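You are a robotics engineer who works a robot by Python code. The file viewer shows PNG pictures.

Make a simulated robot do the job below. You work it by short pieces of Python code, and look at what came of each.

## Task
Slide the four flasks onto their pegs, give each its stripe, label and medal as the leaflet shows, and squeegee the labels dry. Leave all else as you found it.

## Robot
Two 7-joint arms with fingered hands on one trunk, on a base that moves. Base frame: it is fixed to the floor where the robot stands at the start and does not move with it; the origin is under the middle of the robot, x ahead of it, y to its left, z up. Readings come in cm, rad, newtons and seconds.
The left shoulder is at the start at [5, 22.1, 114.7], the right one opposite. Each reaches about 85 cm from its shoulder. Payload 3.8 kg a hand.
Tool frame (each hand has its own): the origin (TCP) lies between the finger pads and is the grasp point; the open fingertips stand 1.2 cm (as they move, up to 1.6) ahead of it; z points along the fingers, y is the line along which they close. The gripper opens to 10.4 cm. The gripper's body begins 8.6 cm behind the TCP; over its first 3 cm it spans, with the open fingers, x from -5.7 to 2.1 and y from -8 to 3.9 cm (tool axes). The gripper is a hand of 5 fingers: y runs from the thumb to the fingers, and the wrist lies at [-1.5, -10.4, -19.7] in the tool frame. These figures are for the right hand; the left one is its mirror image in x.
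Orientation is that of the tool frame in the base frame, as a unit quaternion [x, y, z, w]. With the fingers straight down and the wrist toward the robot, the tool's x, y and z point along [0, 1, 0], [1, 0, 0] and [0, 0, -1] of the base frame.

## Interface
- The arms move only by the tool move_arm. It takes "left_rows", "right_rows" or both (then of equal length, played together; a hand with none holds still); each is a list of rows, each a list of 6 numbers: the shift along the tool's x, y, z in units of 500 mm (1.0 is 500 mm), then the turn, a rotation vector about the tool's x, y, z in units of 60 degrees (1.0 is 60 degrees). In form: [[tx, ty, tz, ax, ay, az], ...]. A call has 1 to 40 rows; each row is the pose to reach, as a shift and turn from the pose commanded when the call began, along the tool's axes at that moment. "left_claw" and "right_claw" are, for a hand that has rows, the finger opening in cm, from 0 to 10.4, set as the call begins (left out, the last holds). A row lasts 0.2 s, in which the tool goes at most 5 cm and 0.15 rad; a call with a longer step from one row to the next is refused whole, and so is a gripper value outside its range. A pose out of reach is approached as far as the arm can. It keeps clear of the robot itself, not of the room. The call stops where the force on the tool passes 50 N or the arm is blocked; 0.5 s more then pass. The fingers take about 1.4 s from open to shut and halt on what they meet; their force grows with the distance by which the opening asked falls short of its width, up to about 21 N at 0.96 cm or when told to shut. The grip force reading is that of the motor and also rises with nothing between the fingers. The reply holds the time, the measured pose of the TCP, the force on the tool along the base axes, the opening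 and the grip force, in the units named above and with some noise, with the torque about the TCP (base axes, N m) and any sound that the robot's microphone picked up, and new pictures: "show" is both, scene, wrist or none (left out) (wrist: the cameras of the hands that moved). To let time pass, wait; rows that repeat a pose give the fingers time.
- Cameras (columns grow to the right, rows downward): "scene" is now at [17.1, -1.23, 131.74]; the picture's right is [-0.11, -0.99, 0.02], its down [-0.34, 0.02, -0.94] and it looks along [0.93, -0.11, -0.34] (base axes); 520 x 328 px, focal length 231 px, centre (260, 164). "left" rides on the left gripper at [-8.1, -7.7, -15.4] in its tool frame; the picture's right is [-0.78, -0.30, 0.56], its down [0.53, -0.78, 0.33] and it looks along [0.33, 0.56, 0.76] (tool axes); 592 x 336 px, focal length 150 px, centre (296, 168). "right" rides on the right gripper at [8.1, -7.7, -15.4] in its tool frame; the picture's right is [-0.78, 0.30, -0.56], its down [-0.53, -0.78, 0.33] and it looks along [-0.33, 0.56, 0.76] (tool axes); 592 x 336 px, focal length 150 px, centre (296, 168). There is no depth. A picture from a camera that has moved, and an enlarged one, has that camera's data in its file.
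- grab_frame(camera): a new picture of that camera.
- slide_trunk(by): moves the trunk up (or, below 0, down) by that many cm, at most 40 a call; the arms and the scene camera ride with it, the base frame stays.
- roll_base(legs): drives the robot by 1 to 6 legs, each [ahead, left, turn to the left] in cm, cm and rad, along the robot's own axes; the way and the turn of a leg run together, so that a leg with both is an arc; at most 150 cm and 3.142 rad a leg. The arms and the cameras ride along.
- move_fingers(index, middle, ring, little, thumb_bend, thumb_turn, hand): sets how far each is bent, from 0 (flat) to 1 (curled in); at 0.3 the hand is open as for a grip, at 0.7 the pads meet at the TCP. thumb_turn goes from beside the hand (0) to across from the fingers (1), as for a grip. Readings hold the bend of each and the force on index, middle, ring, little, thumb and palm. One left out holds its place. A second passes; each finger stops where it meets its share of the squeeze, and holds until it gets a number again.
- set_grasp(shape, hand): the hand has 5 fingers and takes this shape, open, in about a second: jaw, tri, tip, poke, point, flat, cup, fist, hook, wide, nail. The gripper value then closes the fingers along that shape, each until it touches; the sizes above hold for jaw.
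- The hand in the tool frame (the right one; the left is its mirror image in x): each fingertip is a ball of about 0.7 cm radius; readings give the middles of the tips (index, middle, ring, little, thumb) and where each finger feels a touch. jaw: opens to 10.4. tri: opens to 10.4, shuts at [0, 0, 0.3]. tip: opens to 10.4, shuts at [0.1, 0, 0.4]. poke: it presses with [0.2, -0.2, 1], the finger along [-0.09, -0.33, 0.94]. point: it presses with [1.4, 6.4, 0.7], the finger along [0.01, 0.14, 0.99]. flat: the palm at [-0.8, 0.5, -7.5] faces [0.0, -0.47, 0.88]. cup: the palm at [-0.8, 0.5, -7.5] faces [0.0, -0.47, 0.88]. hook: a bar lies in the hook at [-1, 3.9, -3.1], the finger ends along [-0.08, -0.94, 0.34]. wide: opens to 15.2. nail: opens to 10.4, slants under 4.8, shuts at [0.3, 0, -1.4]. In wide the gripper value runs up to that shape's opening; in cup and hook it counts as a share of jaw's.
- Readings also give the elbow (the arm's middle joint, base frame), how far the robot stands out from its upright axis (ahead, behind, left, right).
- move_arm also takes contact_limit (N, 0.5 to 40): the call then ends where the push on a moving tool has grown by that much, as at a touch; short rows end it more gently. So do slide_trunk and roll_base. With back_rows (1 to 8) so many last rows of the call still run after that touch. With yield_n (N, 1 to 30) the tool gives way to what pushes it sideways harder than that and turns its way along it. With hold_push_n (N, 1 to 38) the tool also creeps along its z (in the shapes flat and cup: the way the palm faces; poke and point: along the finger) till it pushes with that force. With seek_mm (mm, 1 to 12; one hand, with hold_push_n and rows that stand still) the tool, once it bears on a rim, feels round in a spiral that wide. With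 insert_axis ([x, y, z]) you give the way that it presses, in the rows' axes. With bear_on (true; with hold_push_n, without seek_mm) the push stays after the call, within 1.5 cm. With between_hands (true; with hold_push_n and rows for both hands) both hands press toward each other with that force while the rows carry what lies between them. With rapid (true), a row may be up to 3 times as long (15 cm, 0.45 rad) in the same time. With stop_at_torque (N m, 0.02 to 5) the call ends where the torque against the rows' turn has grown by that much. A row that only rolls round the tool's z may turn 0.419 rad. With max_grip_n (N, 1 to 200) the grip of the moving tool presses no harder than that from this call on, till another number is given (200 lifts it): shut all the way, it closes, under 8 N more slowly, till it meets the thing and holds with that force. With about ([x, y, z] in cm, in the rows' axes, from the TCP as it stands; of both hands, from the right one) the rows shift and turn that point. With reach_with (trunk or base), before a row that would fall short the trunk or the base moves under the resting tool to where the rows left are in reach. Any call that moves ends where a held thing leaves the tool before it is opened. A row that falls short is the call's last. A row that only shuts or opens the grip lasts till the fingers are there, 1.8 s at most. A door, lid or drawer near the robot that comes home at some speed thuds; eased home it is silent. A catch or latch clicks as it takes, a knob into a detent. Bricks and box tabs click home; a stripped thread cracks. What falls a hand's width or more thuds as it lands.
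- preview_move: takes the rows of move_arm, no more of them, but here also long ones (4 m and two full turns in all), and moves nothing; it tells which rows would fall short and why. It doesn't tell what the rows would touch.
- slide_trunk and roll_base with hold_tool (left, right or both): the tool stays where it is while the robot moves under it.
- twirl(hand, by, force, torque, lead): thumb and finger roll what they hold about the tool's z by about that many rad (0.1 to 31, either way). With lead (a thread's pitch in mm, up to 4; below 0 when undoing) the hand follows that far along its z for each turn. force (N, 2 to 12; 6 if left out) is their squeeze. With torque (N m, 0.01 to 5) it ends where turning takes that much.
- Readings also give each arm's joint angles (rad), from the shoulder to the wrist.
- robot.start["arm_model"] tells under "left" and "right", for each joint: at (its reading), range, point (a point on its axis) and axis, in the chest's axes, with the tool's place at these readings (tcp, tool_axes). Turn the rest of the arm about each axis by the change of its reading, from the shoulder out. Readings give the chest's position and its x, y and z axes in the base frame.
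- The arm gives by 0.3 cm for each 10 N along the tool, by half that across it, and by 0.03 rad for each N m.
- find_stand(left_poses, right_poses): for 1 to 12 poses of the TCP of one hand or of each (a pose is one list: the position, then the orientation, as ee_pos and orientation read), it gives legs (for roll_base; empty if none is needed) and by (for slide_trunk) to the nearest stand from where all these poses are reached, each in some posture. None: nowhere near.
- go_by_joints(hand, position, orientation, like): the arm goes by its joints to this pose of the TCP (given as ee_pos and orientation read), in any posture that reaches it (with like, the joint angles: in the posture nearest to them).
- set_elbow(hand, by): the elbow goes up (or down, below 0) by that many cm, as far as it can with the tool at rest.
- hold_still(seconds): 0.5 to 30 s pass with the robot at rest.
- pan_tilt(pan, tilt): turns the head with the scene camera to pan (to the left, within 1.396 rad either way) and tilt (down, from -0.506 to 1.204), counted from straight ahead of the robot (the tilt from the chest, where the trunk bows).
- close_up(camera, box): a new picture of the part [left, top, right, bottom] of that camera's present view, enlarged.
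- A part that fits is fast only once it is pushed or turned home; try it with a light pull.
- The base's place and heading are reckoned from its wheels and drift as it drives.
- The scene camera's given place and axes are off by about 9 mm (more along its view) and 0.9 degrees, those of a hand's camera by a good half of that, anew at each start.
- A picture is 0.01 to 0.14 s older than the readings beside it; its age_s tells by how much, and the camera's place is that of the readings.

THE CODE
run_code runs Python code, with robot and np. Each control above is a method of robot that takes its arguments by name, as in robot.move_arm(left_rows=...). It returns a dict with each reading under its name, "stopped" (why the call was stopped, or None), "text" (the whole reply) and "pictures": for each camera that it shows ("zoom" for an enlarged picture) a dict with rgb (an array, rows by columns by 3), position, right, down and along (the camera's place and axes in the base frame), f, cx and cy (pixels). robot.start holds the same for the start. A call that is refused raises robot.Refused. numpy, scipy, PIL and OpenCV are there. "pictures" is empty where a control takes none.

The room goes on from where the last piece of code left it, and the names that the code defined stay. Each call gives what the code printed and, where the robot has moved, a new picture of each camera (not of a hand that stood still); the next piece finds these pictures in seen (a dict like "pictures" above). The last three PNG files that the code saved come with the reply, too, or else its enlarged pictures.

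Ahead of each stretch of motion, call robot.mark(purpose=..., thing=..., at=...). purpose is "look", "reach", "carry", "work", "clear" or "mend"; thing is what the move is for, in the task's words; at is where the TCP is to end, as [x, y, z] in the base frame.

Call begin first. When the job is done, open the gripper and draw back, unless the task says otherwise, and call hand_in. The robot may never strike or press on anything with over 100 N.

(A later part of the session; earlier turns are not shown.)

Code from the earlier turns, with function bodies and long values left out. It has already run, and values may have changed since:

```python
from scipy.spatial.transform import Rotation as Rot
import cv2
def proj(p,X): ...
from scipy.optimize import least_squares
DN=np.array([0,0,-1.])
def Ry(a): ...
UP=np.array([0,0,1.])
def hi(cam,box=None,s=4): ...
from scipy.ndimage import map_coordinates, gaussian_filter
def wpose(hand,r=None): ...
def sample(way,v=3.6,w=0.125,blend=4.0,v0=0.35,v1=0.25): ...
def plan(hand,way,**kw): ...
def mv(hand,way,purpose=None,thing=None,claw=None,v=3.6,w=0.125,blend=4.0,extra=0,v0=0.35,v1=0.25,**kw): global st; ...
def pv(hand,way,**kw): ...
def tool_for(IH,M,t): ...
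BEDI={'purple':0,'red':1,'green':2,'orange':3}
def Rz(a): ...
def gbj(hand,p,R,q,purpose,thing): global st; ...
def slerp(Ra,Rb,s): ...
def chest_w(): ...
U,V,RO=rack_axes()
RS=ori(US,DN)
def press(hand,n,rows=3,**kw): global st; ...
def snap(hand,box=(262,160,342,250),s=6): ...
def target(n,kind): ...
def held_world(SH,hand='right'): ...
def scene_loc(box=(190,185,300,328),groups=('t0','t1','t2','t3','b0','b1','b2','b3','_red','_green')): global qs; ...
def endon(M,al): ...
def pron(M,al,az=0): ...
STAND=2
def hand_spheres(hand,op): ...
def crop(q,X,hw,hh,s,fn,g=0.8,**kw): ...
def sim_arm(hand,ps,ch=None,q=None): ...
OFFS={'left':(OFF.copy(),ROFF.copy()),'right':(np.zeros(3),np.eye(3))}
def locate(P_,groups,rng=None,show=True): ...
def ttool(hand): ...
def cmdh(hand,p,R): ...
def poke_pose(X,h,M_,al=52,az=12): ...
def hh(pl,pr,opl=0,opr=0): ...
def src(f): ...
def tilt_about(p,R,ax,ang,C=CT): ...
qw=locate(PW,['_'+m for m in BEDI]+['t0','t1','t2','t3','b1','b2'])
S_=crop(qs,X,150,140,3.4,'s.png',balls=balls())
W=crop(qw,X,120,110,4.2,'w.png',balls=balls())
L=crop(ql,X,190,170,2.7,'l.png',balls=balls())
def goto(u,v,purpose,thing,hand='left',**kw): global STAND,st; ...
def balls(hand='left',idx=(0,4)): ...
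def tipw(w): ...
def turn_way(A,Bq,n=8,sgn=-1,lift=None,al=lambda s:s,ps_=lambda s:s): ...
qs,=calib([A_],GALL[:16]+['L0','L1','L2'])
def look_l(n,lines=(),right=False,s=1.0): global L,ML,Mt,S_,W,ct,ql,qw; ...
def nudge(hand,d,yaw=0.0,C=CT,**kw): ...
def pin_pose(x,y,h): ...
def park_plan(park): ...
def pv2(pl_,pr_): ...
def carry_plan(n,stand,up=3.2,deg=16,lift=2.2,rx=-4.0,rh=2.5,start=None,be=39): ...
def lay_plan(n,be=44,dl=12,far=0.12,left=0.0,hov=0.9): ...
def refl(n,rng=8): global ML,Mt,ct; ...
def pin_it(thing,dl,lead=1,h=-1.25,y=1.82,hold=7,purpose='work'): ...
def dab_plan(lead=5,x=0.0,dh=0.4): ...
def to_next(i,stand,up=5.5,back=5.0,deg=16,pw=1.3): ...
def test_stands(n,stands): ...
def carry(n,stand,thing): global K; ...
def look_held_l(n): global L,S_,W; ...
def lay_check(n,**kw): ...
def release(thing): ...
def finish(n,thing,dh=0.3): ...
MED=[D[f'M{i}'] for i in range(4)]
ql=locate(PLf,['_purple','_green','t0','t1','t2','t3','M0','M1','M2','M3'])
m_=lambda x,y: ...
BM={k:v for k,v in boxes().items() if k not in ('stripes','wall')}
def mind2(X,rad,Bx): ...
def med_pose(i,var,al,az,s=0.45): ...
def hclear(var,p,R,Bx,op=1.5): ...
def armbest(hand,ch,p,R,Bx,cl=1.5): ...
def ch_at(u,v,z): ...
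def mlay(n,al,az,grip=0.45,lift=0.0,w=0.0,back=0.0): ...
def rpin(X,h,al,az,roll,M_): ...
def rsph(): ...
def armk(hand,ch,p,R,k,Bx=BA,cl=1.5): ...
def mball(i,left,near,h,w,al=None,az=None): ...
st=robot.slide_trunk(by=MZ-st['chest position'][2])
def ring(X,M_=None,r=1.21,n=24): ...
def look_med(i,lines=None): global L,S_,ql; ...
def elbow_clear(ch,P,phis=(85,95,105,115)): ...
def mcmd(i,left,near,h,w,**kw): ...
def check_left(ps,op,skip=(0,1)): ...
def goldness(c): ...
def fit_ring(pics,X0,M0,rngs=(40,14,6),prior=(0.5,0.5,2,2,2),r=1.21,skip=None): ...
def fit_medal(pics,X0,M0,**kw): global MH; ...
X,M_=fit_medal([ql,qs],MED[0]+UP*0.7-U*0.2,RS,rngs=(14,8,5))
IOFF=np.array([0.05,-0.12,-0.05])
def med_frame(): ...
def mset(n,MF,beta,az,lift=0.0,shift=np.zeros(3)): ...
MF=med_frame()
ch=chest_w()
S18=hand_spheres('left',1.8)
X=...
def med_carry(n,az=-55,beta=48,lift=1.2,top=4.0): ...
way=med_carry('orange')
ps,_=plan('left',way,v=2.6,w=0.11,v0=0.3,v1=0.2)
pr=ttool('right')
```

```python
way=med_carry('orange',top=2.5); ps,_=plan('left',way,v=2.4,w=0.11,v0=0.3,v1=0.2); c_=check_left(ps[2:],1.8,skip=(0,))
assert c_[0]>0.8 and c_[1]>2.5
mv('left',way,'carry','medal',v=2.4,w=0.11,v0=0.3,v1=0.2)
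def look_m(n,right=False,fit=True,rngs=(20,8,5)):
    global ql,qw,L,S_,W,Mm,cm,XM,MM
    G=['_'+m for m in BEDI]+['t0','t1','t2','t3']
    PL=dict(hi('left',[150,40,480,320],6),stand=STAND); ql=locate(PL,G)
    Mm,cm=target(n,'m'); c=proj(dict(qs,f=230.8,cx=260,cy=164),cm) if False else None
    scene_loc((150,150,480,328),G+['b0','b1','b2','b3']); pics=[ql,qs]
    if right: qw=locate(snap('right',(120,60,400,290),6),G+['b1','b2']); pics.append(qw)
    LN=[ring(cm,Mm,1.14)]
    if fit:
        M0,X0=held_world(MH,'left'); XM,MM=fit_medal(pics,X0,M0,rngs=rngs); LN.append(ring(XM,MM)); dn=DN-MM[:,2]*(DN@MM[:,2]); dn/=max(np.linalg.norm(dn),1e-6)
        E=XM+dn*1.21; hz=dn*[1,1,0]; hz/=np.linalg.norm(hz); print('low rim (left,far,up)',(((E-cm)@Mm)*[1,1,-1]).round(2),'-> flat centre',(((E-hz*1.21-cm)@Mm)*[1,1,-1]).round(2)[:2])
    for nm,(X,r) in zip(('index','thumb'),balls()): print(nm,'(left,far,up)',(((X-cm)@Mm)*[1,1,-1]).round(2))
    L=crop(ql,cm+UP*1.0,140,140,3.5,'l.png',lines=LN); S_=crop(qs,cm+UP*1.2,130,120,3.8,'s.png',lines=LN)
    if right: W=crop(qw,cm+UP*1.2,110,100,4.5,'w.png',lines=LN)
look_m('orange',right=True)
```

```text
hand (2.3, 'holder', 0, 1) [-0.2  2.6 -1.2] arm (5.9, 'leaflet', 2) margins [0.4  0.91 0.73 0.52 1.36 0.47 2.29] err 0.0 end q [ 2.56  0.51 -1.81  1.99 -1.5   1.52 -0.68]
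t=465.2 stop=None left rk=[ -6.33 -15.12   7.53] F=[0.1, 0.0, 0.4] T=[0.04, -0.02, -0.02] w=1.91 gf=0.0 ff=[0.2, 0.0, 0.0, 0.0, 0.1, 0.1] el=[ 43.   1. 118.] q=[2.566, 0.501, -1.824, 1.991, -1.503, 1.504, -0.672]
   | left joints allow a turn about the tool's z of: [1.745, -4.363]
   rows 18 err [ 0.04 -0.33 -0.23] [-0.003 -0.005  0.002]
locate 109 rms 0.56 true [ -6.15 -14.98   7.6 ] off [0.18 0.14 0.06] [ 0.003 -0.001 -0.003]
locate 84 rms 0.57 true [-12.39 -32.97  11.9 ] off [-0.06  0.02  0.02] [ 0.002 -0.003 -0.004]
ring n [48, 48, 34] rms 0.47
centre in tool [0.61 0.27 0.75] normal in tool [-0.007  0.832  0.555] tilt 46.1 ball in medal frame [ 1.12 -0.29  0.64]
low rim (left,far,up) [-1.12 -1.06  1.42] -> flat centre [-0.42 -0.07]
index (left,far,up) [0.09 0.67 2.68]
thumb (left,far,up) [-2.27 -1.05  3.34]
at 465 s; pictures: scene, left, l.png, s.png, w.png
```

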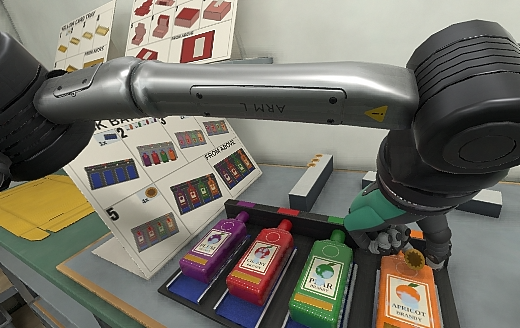

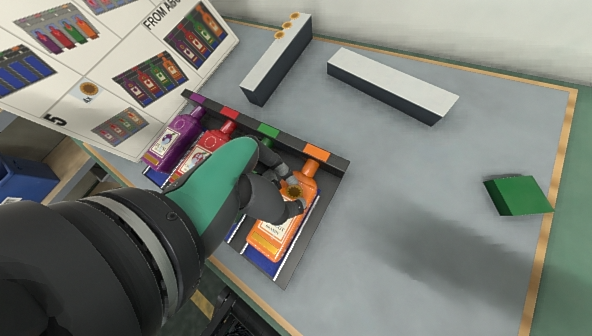

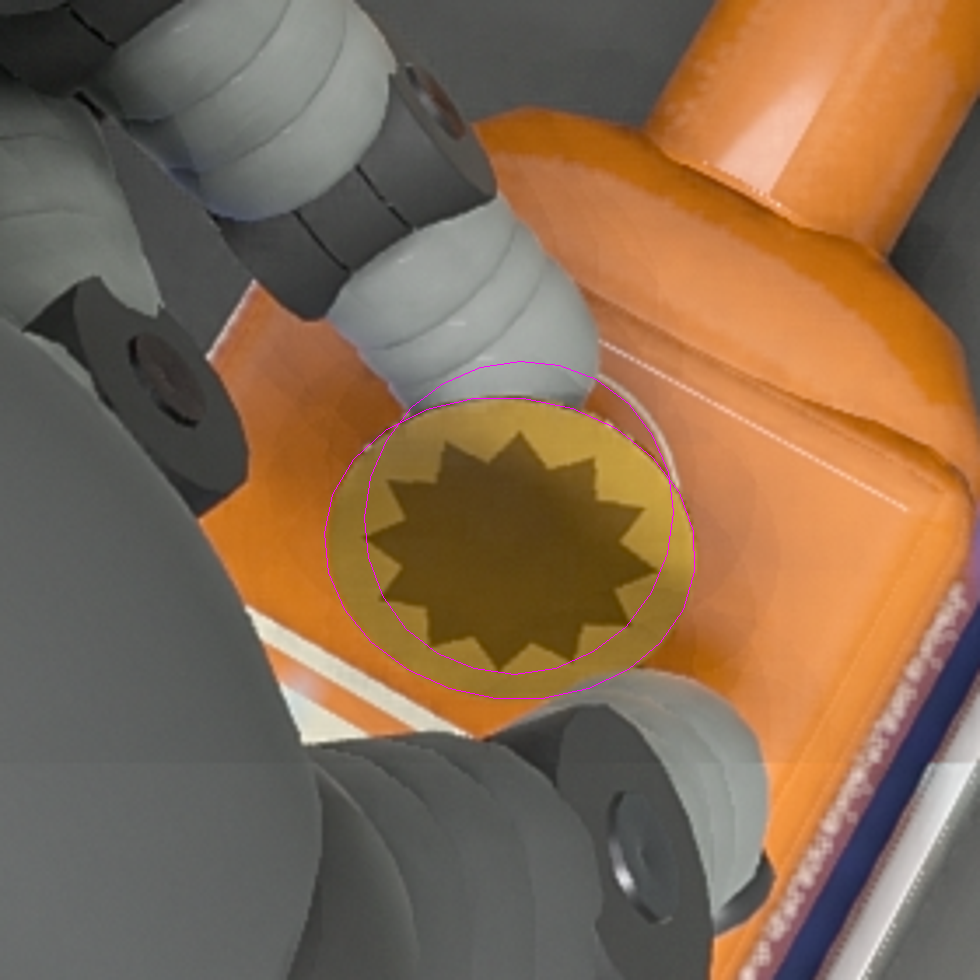

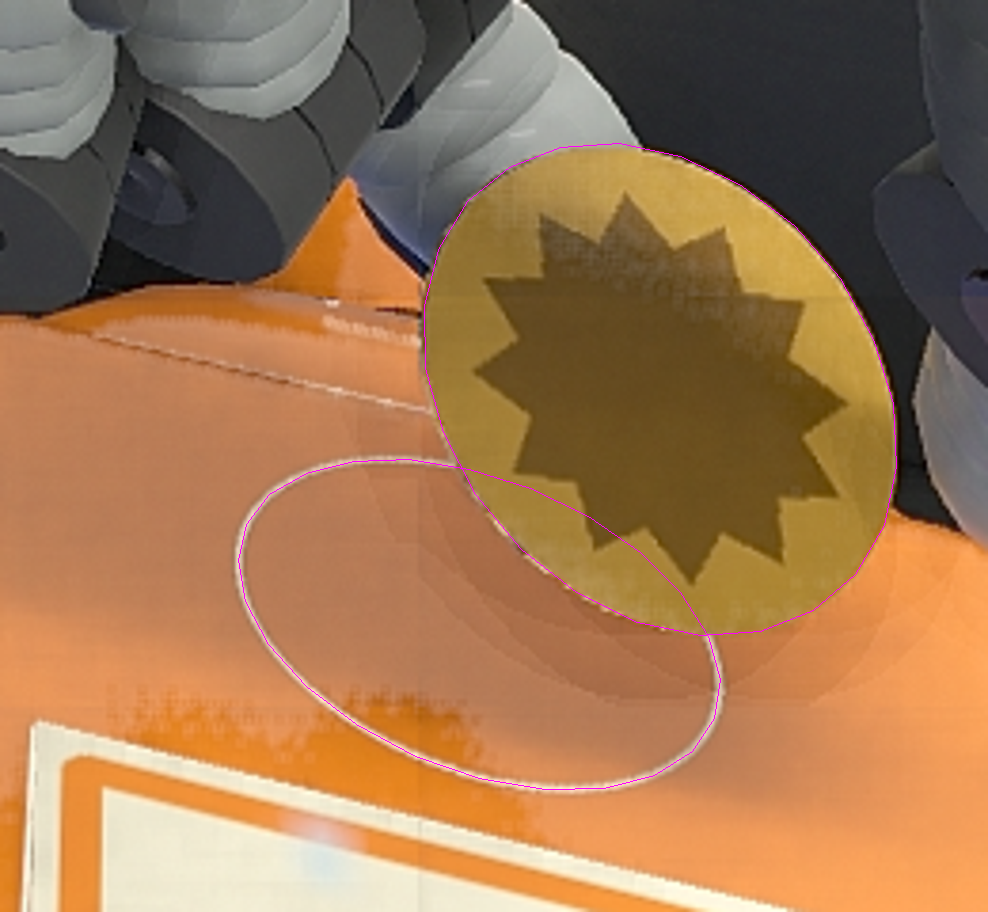

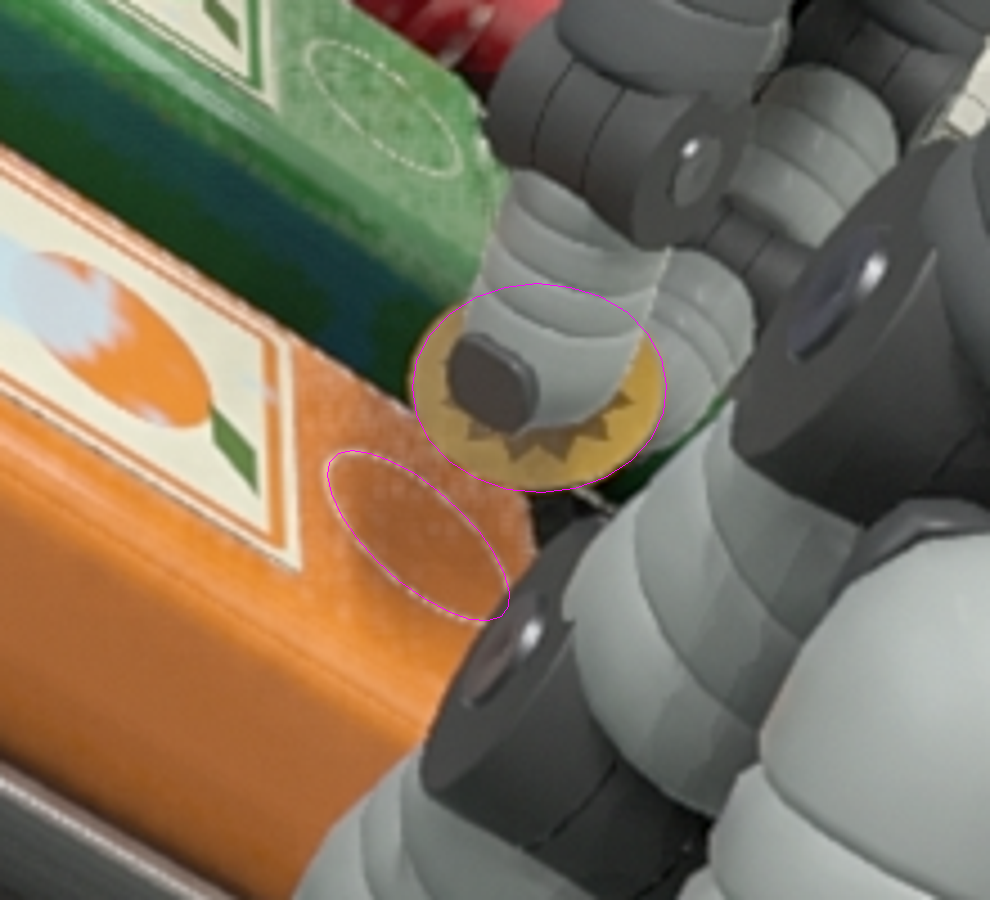

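```python
MF=med_frame()
def mpeel(n,beta,bh,az,back=0.0,up=0.0,shift=np.zeros(3)):
    Mt_,c=target(n,'m'); F=Rz(np.radians(az))@Mt_; E=c-F[:,0]*1.21+UP*0.03+shift; b=np.radians(beta)
    Bp_=E+2.38*(F[:,0]*np.cos(b)+UP*np.sin(b))+F[:,0]*back+UP*up; M_=F@Ry(np.radians(bh))
    return cmdh('left',*tool_for(MF,M_,Bp_-M_[:,0]*1.17))
AZM=-55
way=[(*mpeel('orange',47,47,AZM,up=0.35),0.2),(*mpeel('orange',47,47,AZM),0.1),mpeel('orange',35,51,AZM)]
ps,_=plan('left',way,v=0.35,w=0.04,v0=0.8,v1=0.5); check_left(ps,1.8,skip=(0,))
p,R=ps[-1]; print('ball h',(p+OFFS['left'][0]+R@(np.array(st['left_fingertips'][0])+IOFF)-cm)[2].round(2))
mv('left',way,'work','medal',v=0.35,w=0.04,v0=0.8,v1=0.5,extra=1)
look_m('orange',right=True,rngs=(30,10,5))
```

```text
ball: radial 1.19 below 0.8
hand (0.6, 'orange', 13, 6) [-0.1 -1.6  0.3] arm (13.5, 'leaflet', 2) margins [0.4  0.88 0.69 0.47 1.27 0.51 2.33] err 0.0 end q [ 2.56  0.48 -1.87  2.04 -1.6   1.49 -0.63]
ball h 0.91
t=466.9 stop=None left rk=[ -5.9  -14.26   5.66] F=[1.0, 0.2, -0.5] T=[-0.03, 0.0, -0.03] w=1.91 gf=0.0 ff=[0.0, 0.0, 0.1, 0.1, 0.1, 0.0] el=[ 43.   1. 118.] q=[2.562, 0.487, -1.869, 2.044, -1.6, 1.501, -0.641]
   | left joints allow a turn about the tool's z of: [1.745, -4.363]
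   rows 8 err [ 0.11  0.28 -0.06] [ 0.005  0.004 -0.003]
locate 108 rms 0.55 true [ -5.73 -14.24   5.77] off [0.17 0.02 0.11] [ 0.003 -0.003 -0.003]
locate 73 rms 0.6 true [-12.38 -32.98  11.88] off [-0.07  0.01  0.03] [ 0.002 -0.003 -0.004]
ring n [42, 48, 26] rms 0.63
centre in tool [0.56 0.07 0.57] normal in tool [0.147 0.698 0.701] tilt 37.1 ball in medal frame [ 1.26 -0.32  0.61]
low rim (left,far,up) [-0.57 -0.76 -0.05] -> flat centre [0.2  0.17]
index (left,far,up) [0.85 1.13 0.97]
thumb (left,far,up) [-1.51 -0.66  1.37]
at 467 s; pictures: scene, left, l.png, s.png, w.png
```

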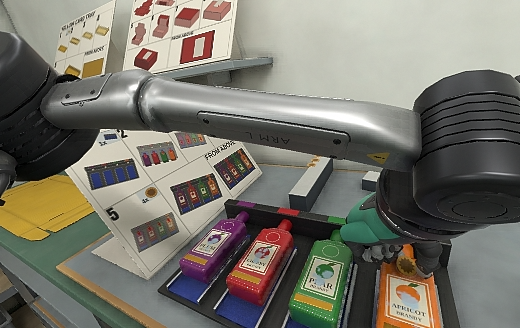

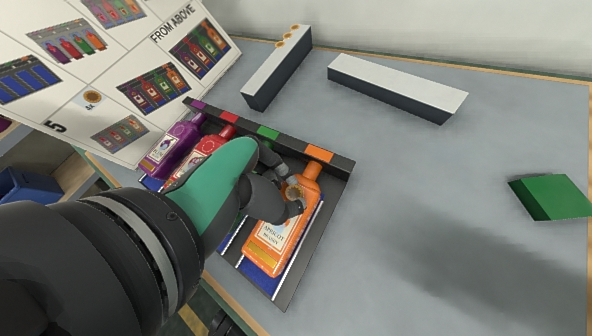

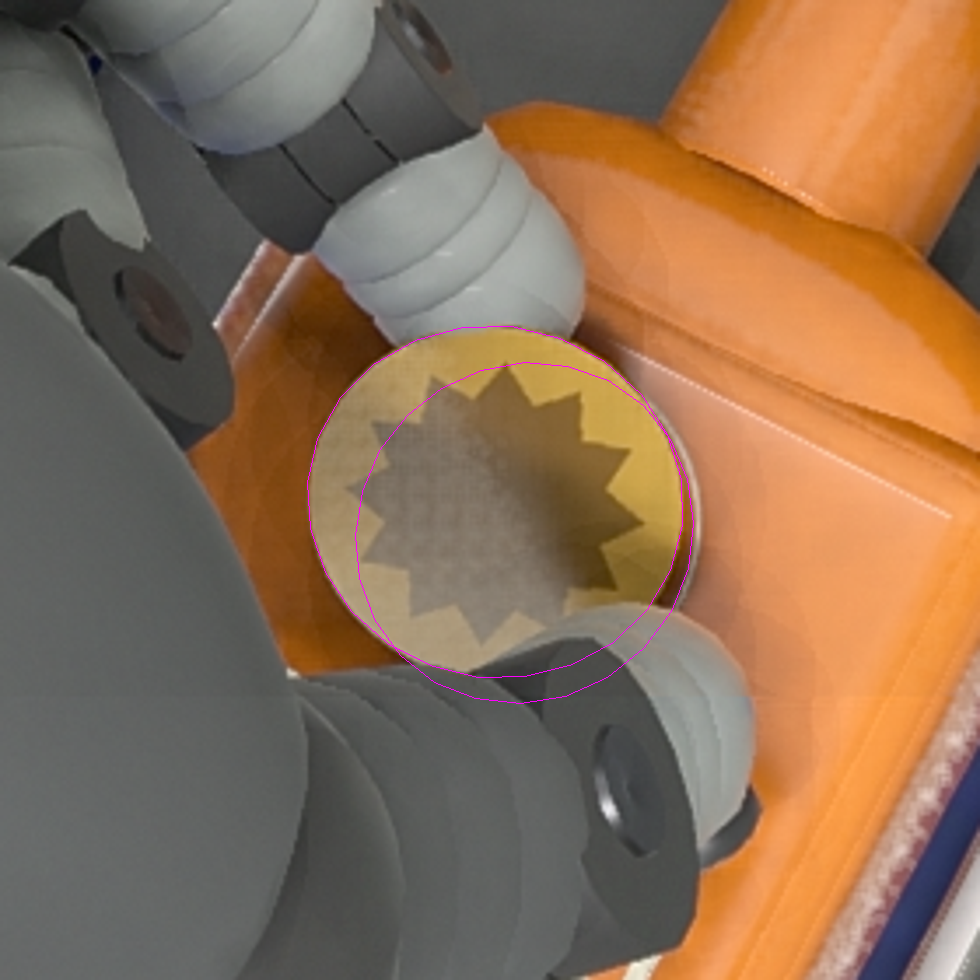

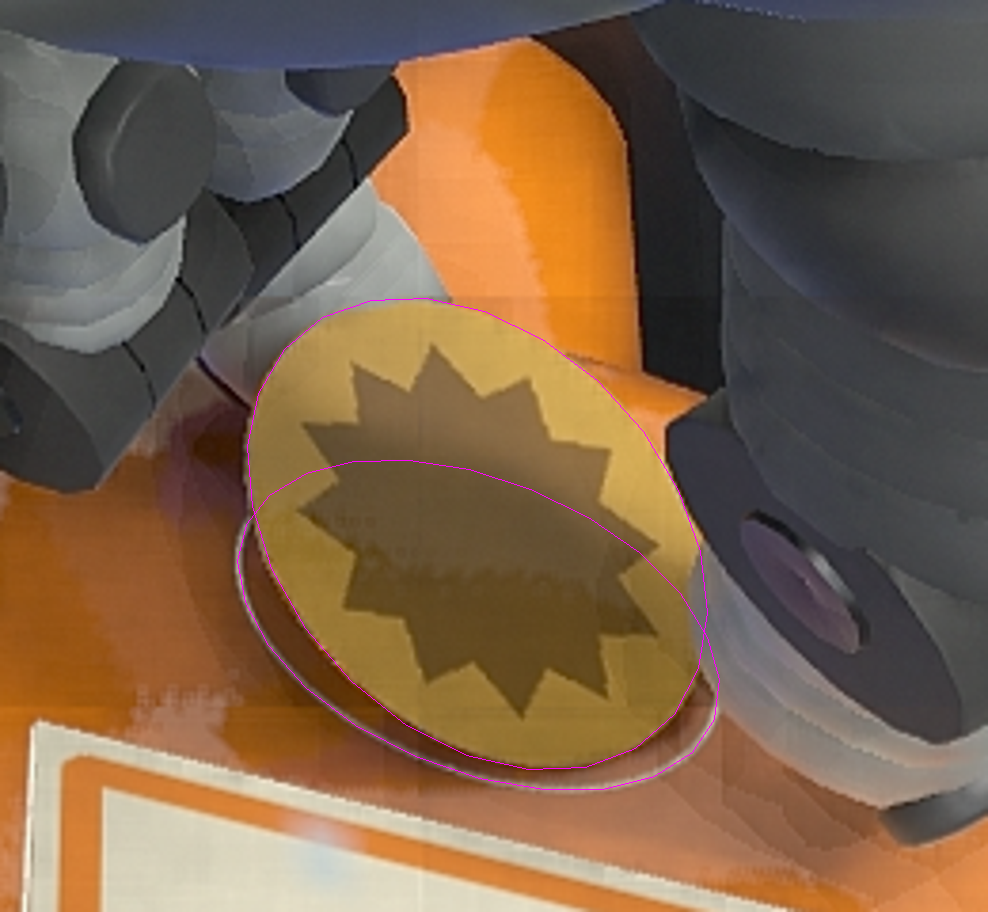

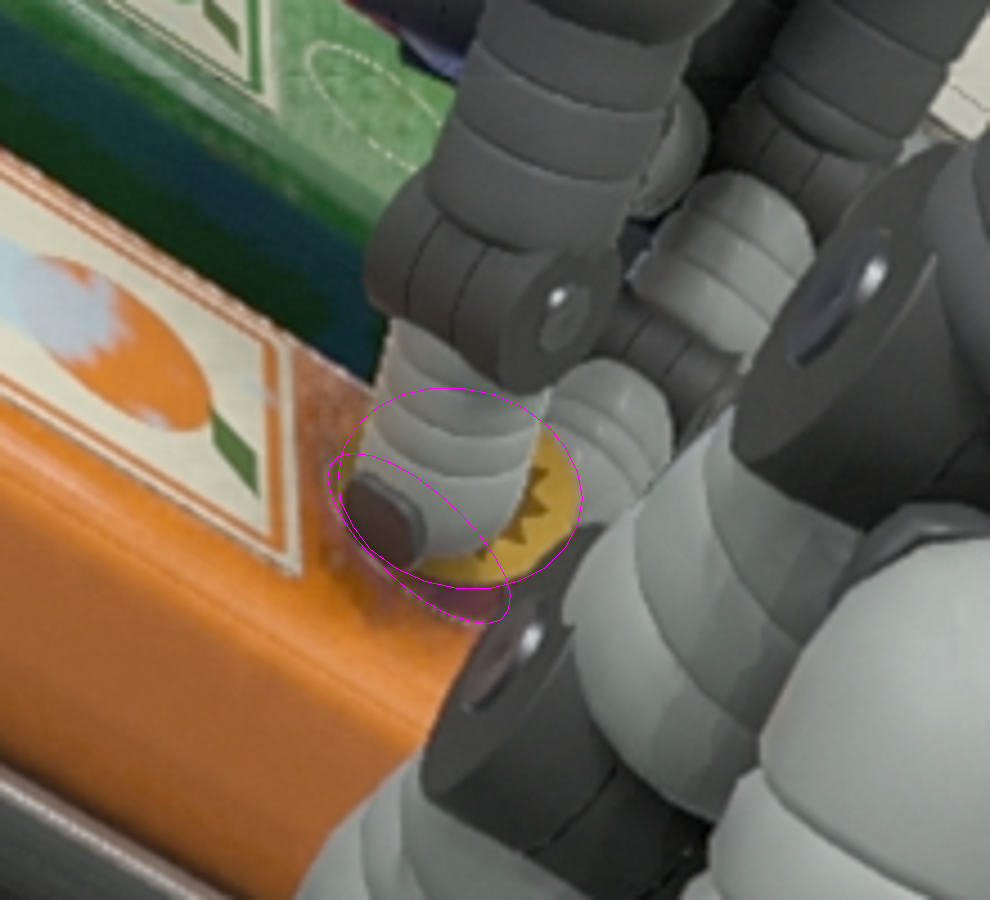

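```python
p,R=wpose('left'); dd=-Mm[:,0]*0.2-Mm[:,1]*0.17
mv('left',[(p+dd,R)],'work','medal',v=0.15,v0=0.9,v1=0.9)
look_m('orange',right=True,rngs=(20,10,5))
```

```text
t=467.7 stop=None left rk=[ -6.04 -14.6    5.76] F=[-0.1, 1.0, 0.1] T=[0.01, -0.01, 0.0] w=1.91 gf=0.1 ff=[0.0, 0.0, 0.1, 0.1, 0.0, 0.0] el=[ 44.   1. 118.] q=[2.562, 0.48, -1.864, 2.042, -1.595, 1.504, -0.632]
   | left joints allow a turn about the tool's z of: [1.745, -4.363]
   rows 2 err [ 0.03 -0.14  0.1 ] [-0.001 -0.002  0.002]
locate 107 rms 0.55 true [ -5.89 -14.5    5.79] off [0.16 0.11 0.03] [ 0.004 -0.    -0.004]
locate 74 rms 0.62 true [-12.39 -32.98  11.88] off [-0.08  0.02  0.02] [ 0.002 -0.003 -0.005]
ring n [41, 48, 26] rms 0.58
centre in tool [0.58 0.09 0.57] normal in tool [0.138 0.703 0.698] tilt 37.6 ball in medal frame [ 1.25 -0.3   0.61]
low rim (left,far,up) [-0.79 -0.92 -0.05] -> flat centre [-0.03  0.02]
index (left,far,up) [0.59 0.98 0.99]
thumb (left,far,up) [-1.77 -0.82  1.39]
at 468 s; pictures: scene, l.png, s.png, w.png
```

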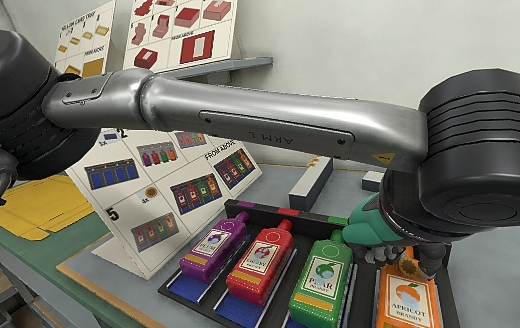

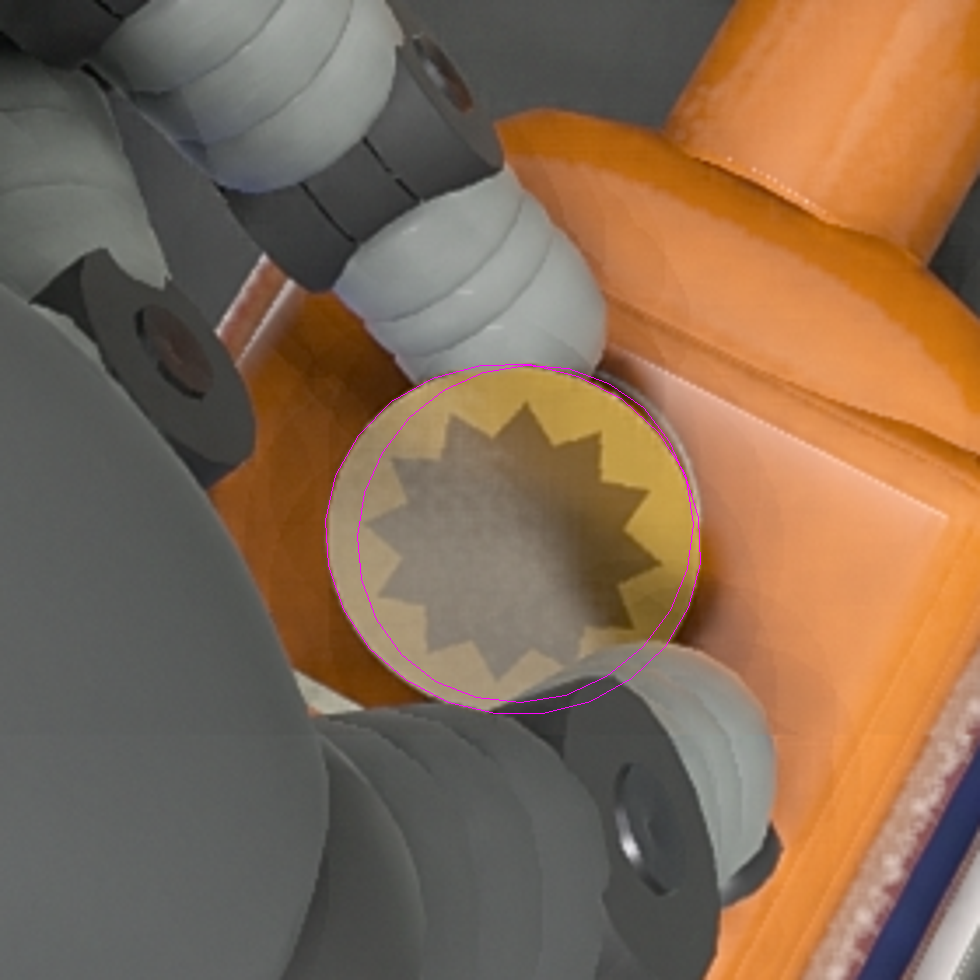

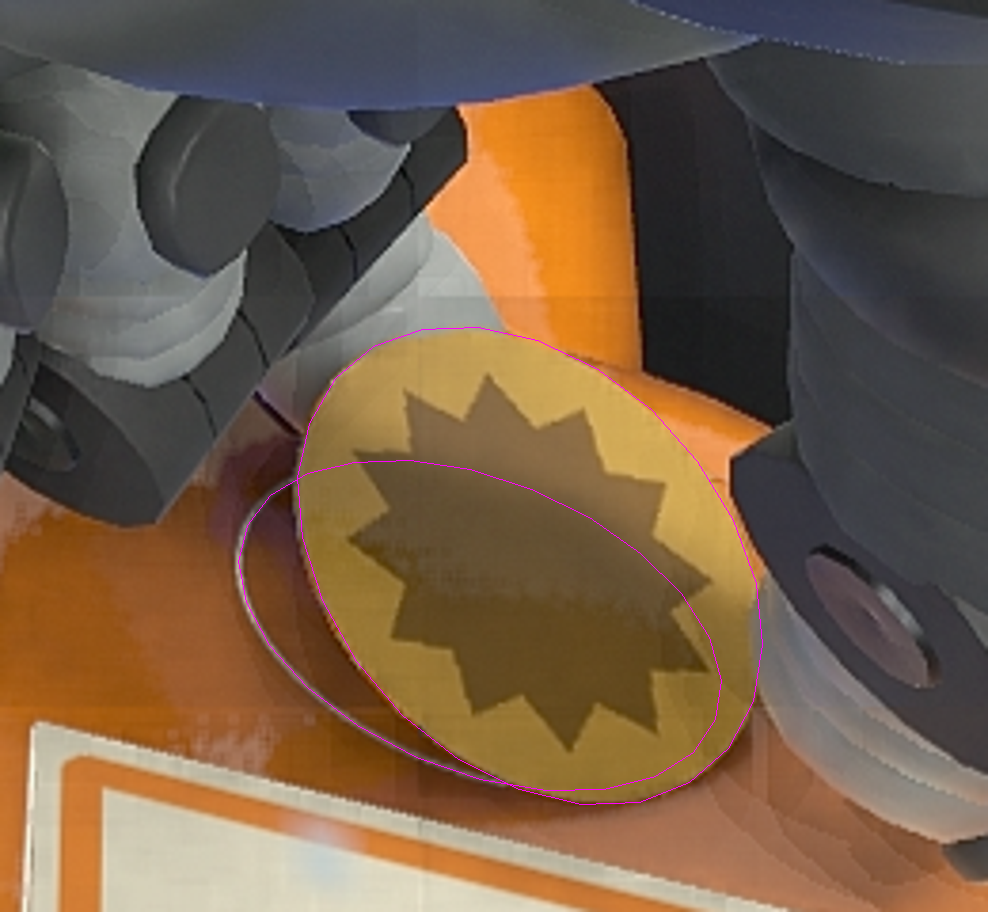

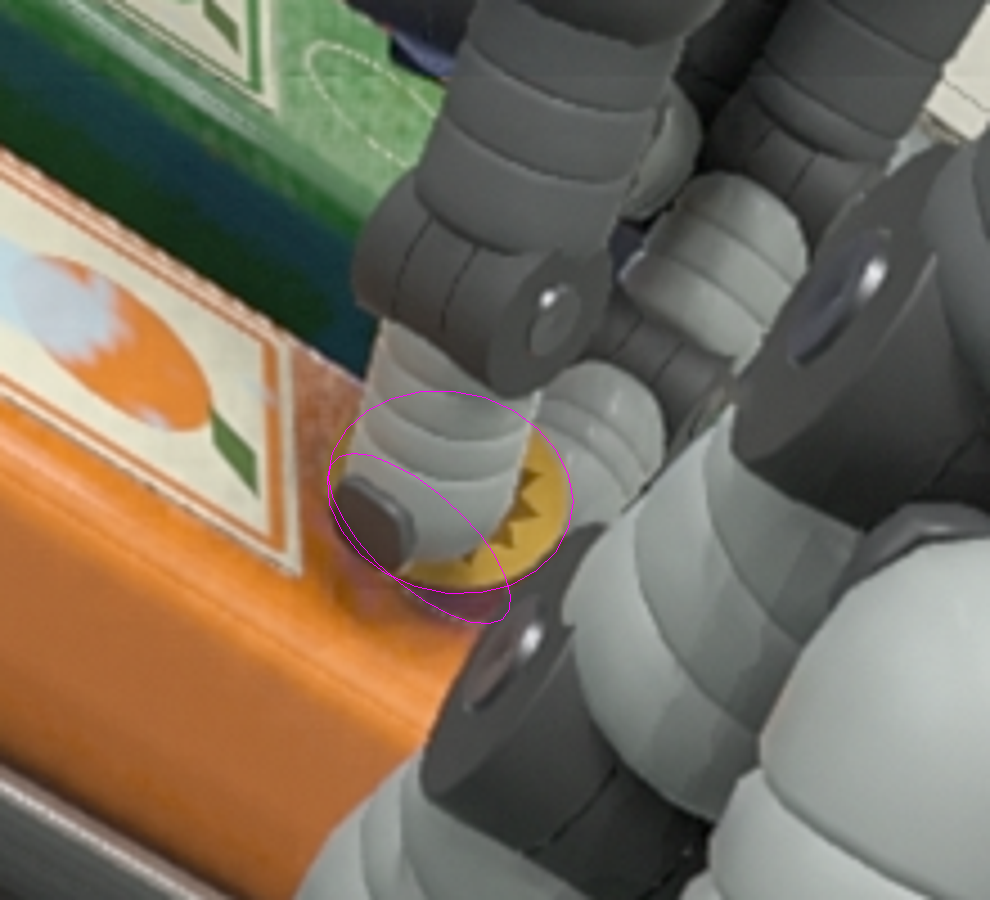

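```python
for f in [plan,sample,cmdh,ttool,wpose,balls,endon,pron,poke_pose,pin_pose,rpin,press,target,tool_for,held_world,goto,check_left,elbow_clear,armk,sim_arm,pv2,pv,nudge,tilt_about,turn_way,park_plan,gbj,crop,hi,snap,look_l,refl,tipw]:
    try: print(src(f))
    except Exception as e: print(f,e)
look_m('orange',right=True)
```

```text
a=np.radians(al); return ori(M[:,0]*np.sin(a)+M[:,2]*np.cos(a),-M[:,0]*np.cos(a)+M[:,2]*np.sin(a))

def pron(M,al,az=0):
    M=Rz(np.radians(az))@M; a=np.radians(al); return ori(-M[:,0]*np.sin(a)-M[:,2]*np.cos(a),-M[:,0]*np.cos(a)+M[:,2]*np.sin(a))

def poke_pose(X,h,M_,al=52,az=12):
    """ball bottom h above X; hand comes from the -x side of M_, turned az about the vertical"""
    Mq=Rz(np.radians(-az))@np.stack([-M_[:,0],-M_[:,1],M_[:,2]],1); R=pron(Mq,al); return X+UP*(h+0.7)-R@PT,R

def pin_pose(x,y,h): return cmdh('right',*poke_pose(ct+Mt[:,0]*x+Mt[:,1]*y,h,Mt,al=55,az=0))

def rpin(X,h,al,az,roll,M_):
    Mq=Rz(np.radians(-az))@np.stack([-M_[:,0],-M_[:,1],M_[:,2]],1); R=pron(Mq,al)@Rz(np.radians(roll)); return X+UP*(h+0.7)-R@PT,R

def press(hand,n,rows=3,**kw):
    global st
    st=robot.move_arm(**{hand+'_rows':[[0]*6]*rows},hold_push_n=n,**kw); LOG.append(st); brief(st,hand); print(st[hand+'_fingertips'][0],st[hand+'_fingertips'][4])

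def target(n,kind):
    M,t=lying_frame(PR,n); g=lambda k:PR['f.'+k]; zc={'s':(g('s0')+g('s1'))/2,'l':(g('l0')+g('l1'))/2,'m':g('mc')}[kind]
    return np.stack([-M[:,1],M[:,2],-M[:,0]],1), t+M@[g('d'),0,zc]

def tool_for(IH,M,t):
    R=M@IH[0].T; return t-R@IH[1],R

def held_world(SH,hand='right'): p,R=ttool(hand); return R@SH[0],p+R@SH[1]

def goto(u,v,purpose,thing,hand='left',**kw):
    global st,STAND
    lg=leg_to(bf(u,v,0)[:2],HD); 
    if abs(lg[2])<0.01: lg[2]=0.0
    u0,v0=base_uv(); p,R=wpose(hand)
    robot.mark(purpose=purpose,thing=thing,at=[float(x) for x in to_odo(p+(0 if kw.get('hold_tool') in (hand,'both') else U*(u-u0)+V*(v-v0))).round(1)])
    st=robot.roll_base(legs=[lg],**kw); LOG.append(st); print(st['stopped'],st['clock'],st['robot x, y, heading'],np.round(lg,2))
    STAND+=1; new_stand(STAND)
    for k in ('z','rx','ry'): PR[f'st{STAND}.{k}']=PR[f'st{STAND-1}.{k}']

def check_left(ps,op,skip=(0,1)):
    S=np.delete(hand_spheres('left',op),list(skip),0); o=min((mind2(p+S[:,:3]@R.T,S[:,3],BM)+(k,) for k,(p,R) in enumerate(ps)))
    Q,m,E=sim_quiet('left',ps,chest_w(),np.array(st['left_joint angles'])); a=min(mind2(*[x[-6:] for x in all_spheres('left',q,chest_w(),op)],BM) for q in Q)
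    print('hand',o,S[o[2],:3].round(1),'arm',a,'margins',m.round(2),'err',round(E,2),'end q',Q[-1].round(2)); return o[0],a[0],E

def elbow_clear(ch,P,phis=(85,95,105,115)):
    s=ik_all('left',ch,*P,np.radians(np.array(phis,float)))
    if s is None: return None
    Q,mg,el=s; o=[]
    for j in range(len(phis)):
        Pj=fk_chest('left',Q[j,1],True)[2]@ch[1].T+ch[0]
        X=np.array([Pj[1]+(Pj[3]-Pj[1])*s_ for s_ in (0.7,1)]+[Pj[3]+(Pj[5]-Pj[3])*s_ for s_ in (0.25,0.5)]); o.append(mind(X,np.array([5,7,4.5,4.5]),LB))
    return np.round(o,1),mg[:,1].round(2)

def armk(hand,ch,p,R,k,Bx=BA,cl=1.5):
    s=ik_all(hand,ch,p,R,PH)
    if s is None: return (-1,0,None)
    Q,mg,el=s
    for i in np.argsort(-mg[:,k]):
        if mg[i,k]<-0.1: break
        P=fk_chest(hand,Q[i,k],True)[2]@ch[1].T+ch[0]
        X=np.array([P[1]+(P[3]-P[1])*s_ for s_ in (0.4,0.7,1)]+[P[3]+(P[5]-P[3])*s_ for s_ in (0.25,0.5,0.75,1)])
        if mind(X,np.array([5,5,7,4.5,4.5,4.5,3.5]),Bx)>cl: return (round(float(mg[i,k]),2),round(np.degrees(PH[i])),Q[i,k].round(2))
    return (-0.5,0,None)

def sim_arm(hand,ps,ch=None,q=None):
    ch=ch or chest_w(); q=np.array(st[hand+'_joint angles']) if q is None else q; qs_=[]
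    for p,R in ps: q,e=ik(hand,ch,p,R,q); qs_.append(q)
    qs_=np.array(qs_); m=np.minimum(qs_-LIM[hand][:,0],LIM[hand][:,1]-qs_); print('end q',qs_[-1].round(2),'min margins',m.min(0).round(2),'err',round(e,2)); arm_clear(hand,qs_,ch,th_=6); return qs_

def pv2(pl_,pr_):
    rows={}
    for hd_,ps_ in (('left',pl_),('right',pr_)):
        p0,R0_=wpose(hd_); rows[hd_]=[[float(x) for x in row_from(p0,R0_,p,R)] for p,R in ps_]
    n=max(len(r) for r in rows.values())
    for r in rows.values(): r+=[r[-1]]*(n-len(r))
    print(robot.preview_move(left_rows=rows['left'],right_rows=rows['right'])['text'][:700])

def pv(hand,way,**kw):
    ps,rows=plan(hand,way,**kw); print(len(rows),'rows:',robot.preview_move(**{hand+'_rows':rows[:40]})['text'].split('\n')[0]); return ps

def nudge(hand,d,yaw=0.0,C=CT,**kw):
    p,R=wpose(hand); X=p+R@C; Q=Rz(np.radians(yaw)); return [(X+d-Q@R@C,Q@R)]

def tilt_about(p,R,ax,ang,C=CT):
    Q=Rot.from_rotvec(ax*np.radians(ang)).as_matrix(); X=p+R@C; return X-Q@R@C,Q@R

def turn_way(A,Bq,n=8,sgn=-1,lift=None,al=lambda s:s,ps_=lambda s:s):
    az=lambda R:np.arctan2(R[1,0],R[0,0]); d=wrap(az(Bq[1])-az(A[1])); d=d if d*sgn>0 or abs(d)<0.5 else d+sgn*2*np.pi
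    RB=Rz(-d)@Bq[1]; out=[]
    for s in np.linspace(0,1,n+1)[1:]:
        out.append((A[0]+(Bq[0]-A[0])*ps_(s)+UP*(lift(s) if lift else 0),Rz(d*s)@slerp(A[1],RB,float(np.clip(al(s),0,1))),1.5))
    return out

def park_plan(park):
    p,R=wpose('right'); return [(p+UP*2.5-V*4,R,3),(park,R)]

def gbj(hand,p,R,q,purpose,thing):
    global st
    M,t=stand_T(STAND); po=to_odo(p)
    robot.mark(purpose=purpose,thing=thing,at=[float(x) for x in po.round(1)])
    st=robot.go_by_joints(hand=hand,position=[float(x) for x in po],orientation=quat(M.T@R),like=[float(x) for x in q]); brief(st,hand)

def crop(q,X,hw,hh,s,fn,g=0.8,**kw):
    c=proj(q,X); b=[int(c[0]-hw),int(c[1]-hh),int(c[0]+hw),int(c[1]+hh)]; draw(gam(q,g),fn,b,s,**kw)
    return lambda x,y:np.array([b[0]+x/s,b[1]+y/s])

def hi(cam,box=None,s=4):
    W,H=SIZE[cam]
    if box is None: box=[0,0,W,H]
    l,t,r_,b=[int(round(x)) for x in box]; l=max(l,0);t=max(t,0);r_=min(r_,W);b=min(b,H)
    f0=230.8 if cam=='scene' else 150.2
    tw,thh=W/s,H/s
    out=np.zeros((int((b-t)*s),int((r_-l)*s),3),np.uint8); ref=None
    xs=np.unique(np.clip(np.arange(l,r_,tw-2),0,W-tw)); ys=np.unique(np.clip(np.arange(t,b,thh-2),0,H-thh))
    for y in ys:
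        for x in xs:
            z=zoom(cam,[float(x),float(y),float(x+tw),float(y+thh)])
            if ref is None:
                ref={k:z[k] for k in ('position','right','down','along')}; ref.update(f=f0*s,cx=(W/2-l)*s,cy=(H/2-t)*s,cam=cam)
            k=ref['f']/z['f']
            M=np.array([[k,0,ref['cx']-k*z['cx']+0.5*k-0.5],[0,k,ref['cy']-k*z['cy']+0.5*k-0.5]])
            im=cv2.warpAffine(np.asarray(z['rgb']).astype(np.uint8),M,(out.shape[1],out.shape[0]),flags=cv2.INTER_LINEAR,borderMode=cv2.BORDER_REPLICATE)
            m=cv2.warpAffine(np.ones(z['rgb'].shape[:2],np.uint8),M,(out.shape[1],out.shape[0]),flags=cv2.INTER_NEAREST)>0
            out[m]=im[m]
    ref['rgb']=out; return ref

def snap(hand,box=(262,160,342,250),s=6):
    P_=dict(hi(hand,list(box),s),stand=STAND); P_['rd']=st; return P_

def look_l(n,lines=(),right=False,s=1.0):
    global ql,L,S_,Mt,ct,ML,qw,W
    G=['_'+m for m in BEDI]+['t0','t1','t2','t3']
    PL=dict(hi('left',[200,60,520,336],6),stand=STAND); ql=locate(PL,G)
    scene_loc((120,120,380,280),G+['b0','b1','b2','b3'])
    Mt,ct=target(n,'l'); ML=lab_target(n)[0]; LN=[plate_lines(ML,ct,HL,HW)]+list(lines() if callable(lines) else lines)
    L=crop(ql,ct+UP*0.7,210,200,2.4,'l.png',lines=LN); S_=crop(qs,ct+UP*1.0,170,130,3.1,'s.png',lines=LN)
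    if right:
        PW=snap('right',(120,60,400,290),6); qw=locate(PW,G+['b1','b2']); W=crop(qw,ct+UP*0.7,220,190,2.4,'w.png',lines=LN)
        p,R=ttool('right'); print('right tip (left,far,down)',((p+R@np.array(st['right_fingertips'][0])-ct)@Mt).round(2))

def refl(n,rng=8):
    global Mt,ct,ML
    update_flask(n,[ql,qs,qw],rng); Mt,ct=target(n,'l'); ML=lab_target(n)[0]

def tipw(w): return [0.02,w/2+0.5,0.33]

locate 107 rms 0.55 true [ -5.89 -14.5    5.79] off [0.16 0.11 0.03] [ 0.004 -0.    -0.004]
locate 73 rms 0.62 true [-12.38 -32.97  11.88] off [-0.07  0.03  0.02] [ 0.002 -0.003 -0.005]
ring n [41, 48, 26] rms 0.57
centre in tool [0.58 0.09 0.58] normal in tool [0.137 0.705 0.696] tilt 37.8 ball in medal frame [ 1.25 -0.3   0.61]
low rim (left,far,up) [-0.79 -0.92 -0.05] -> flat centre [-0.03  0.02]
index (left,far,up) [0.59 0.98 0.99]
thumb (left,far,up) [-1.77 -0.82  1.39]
at 468 s; pictures: l.png, s.png, w.png
```

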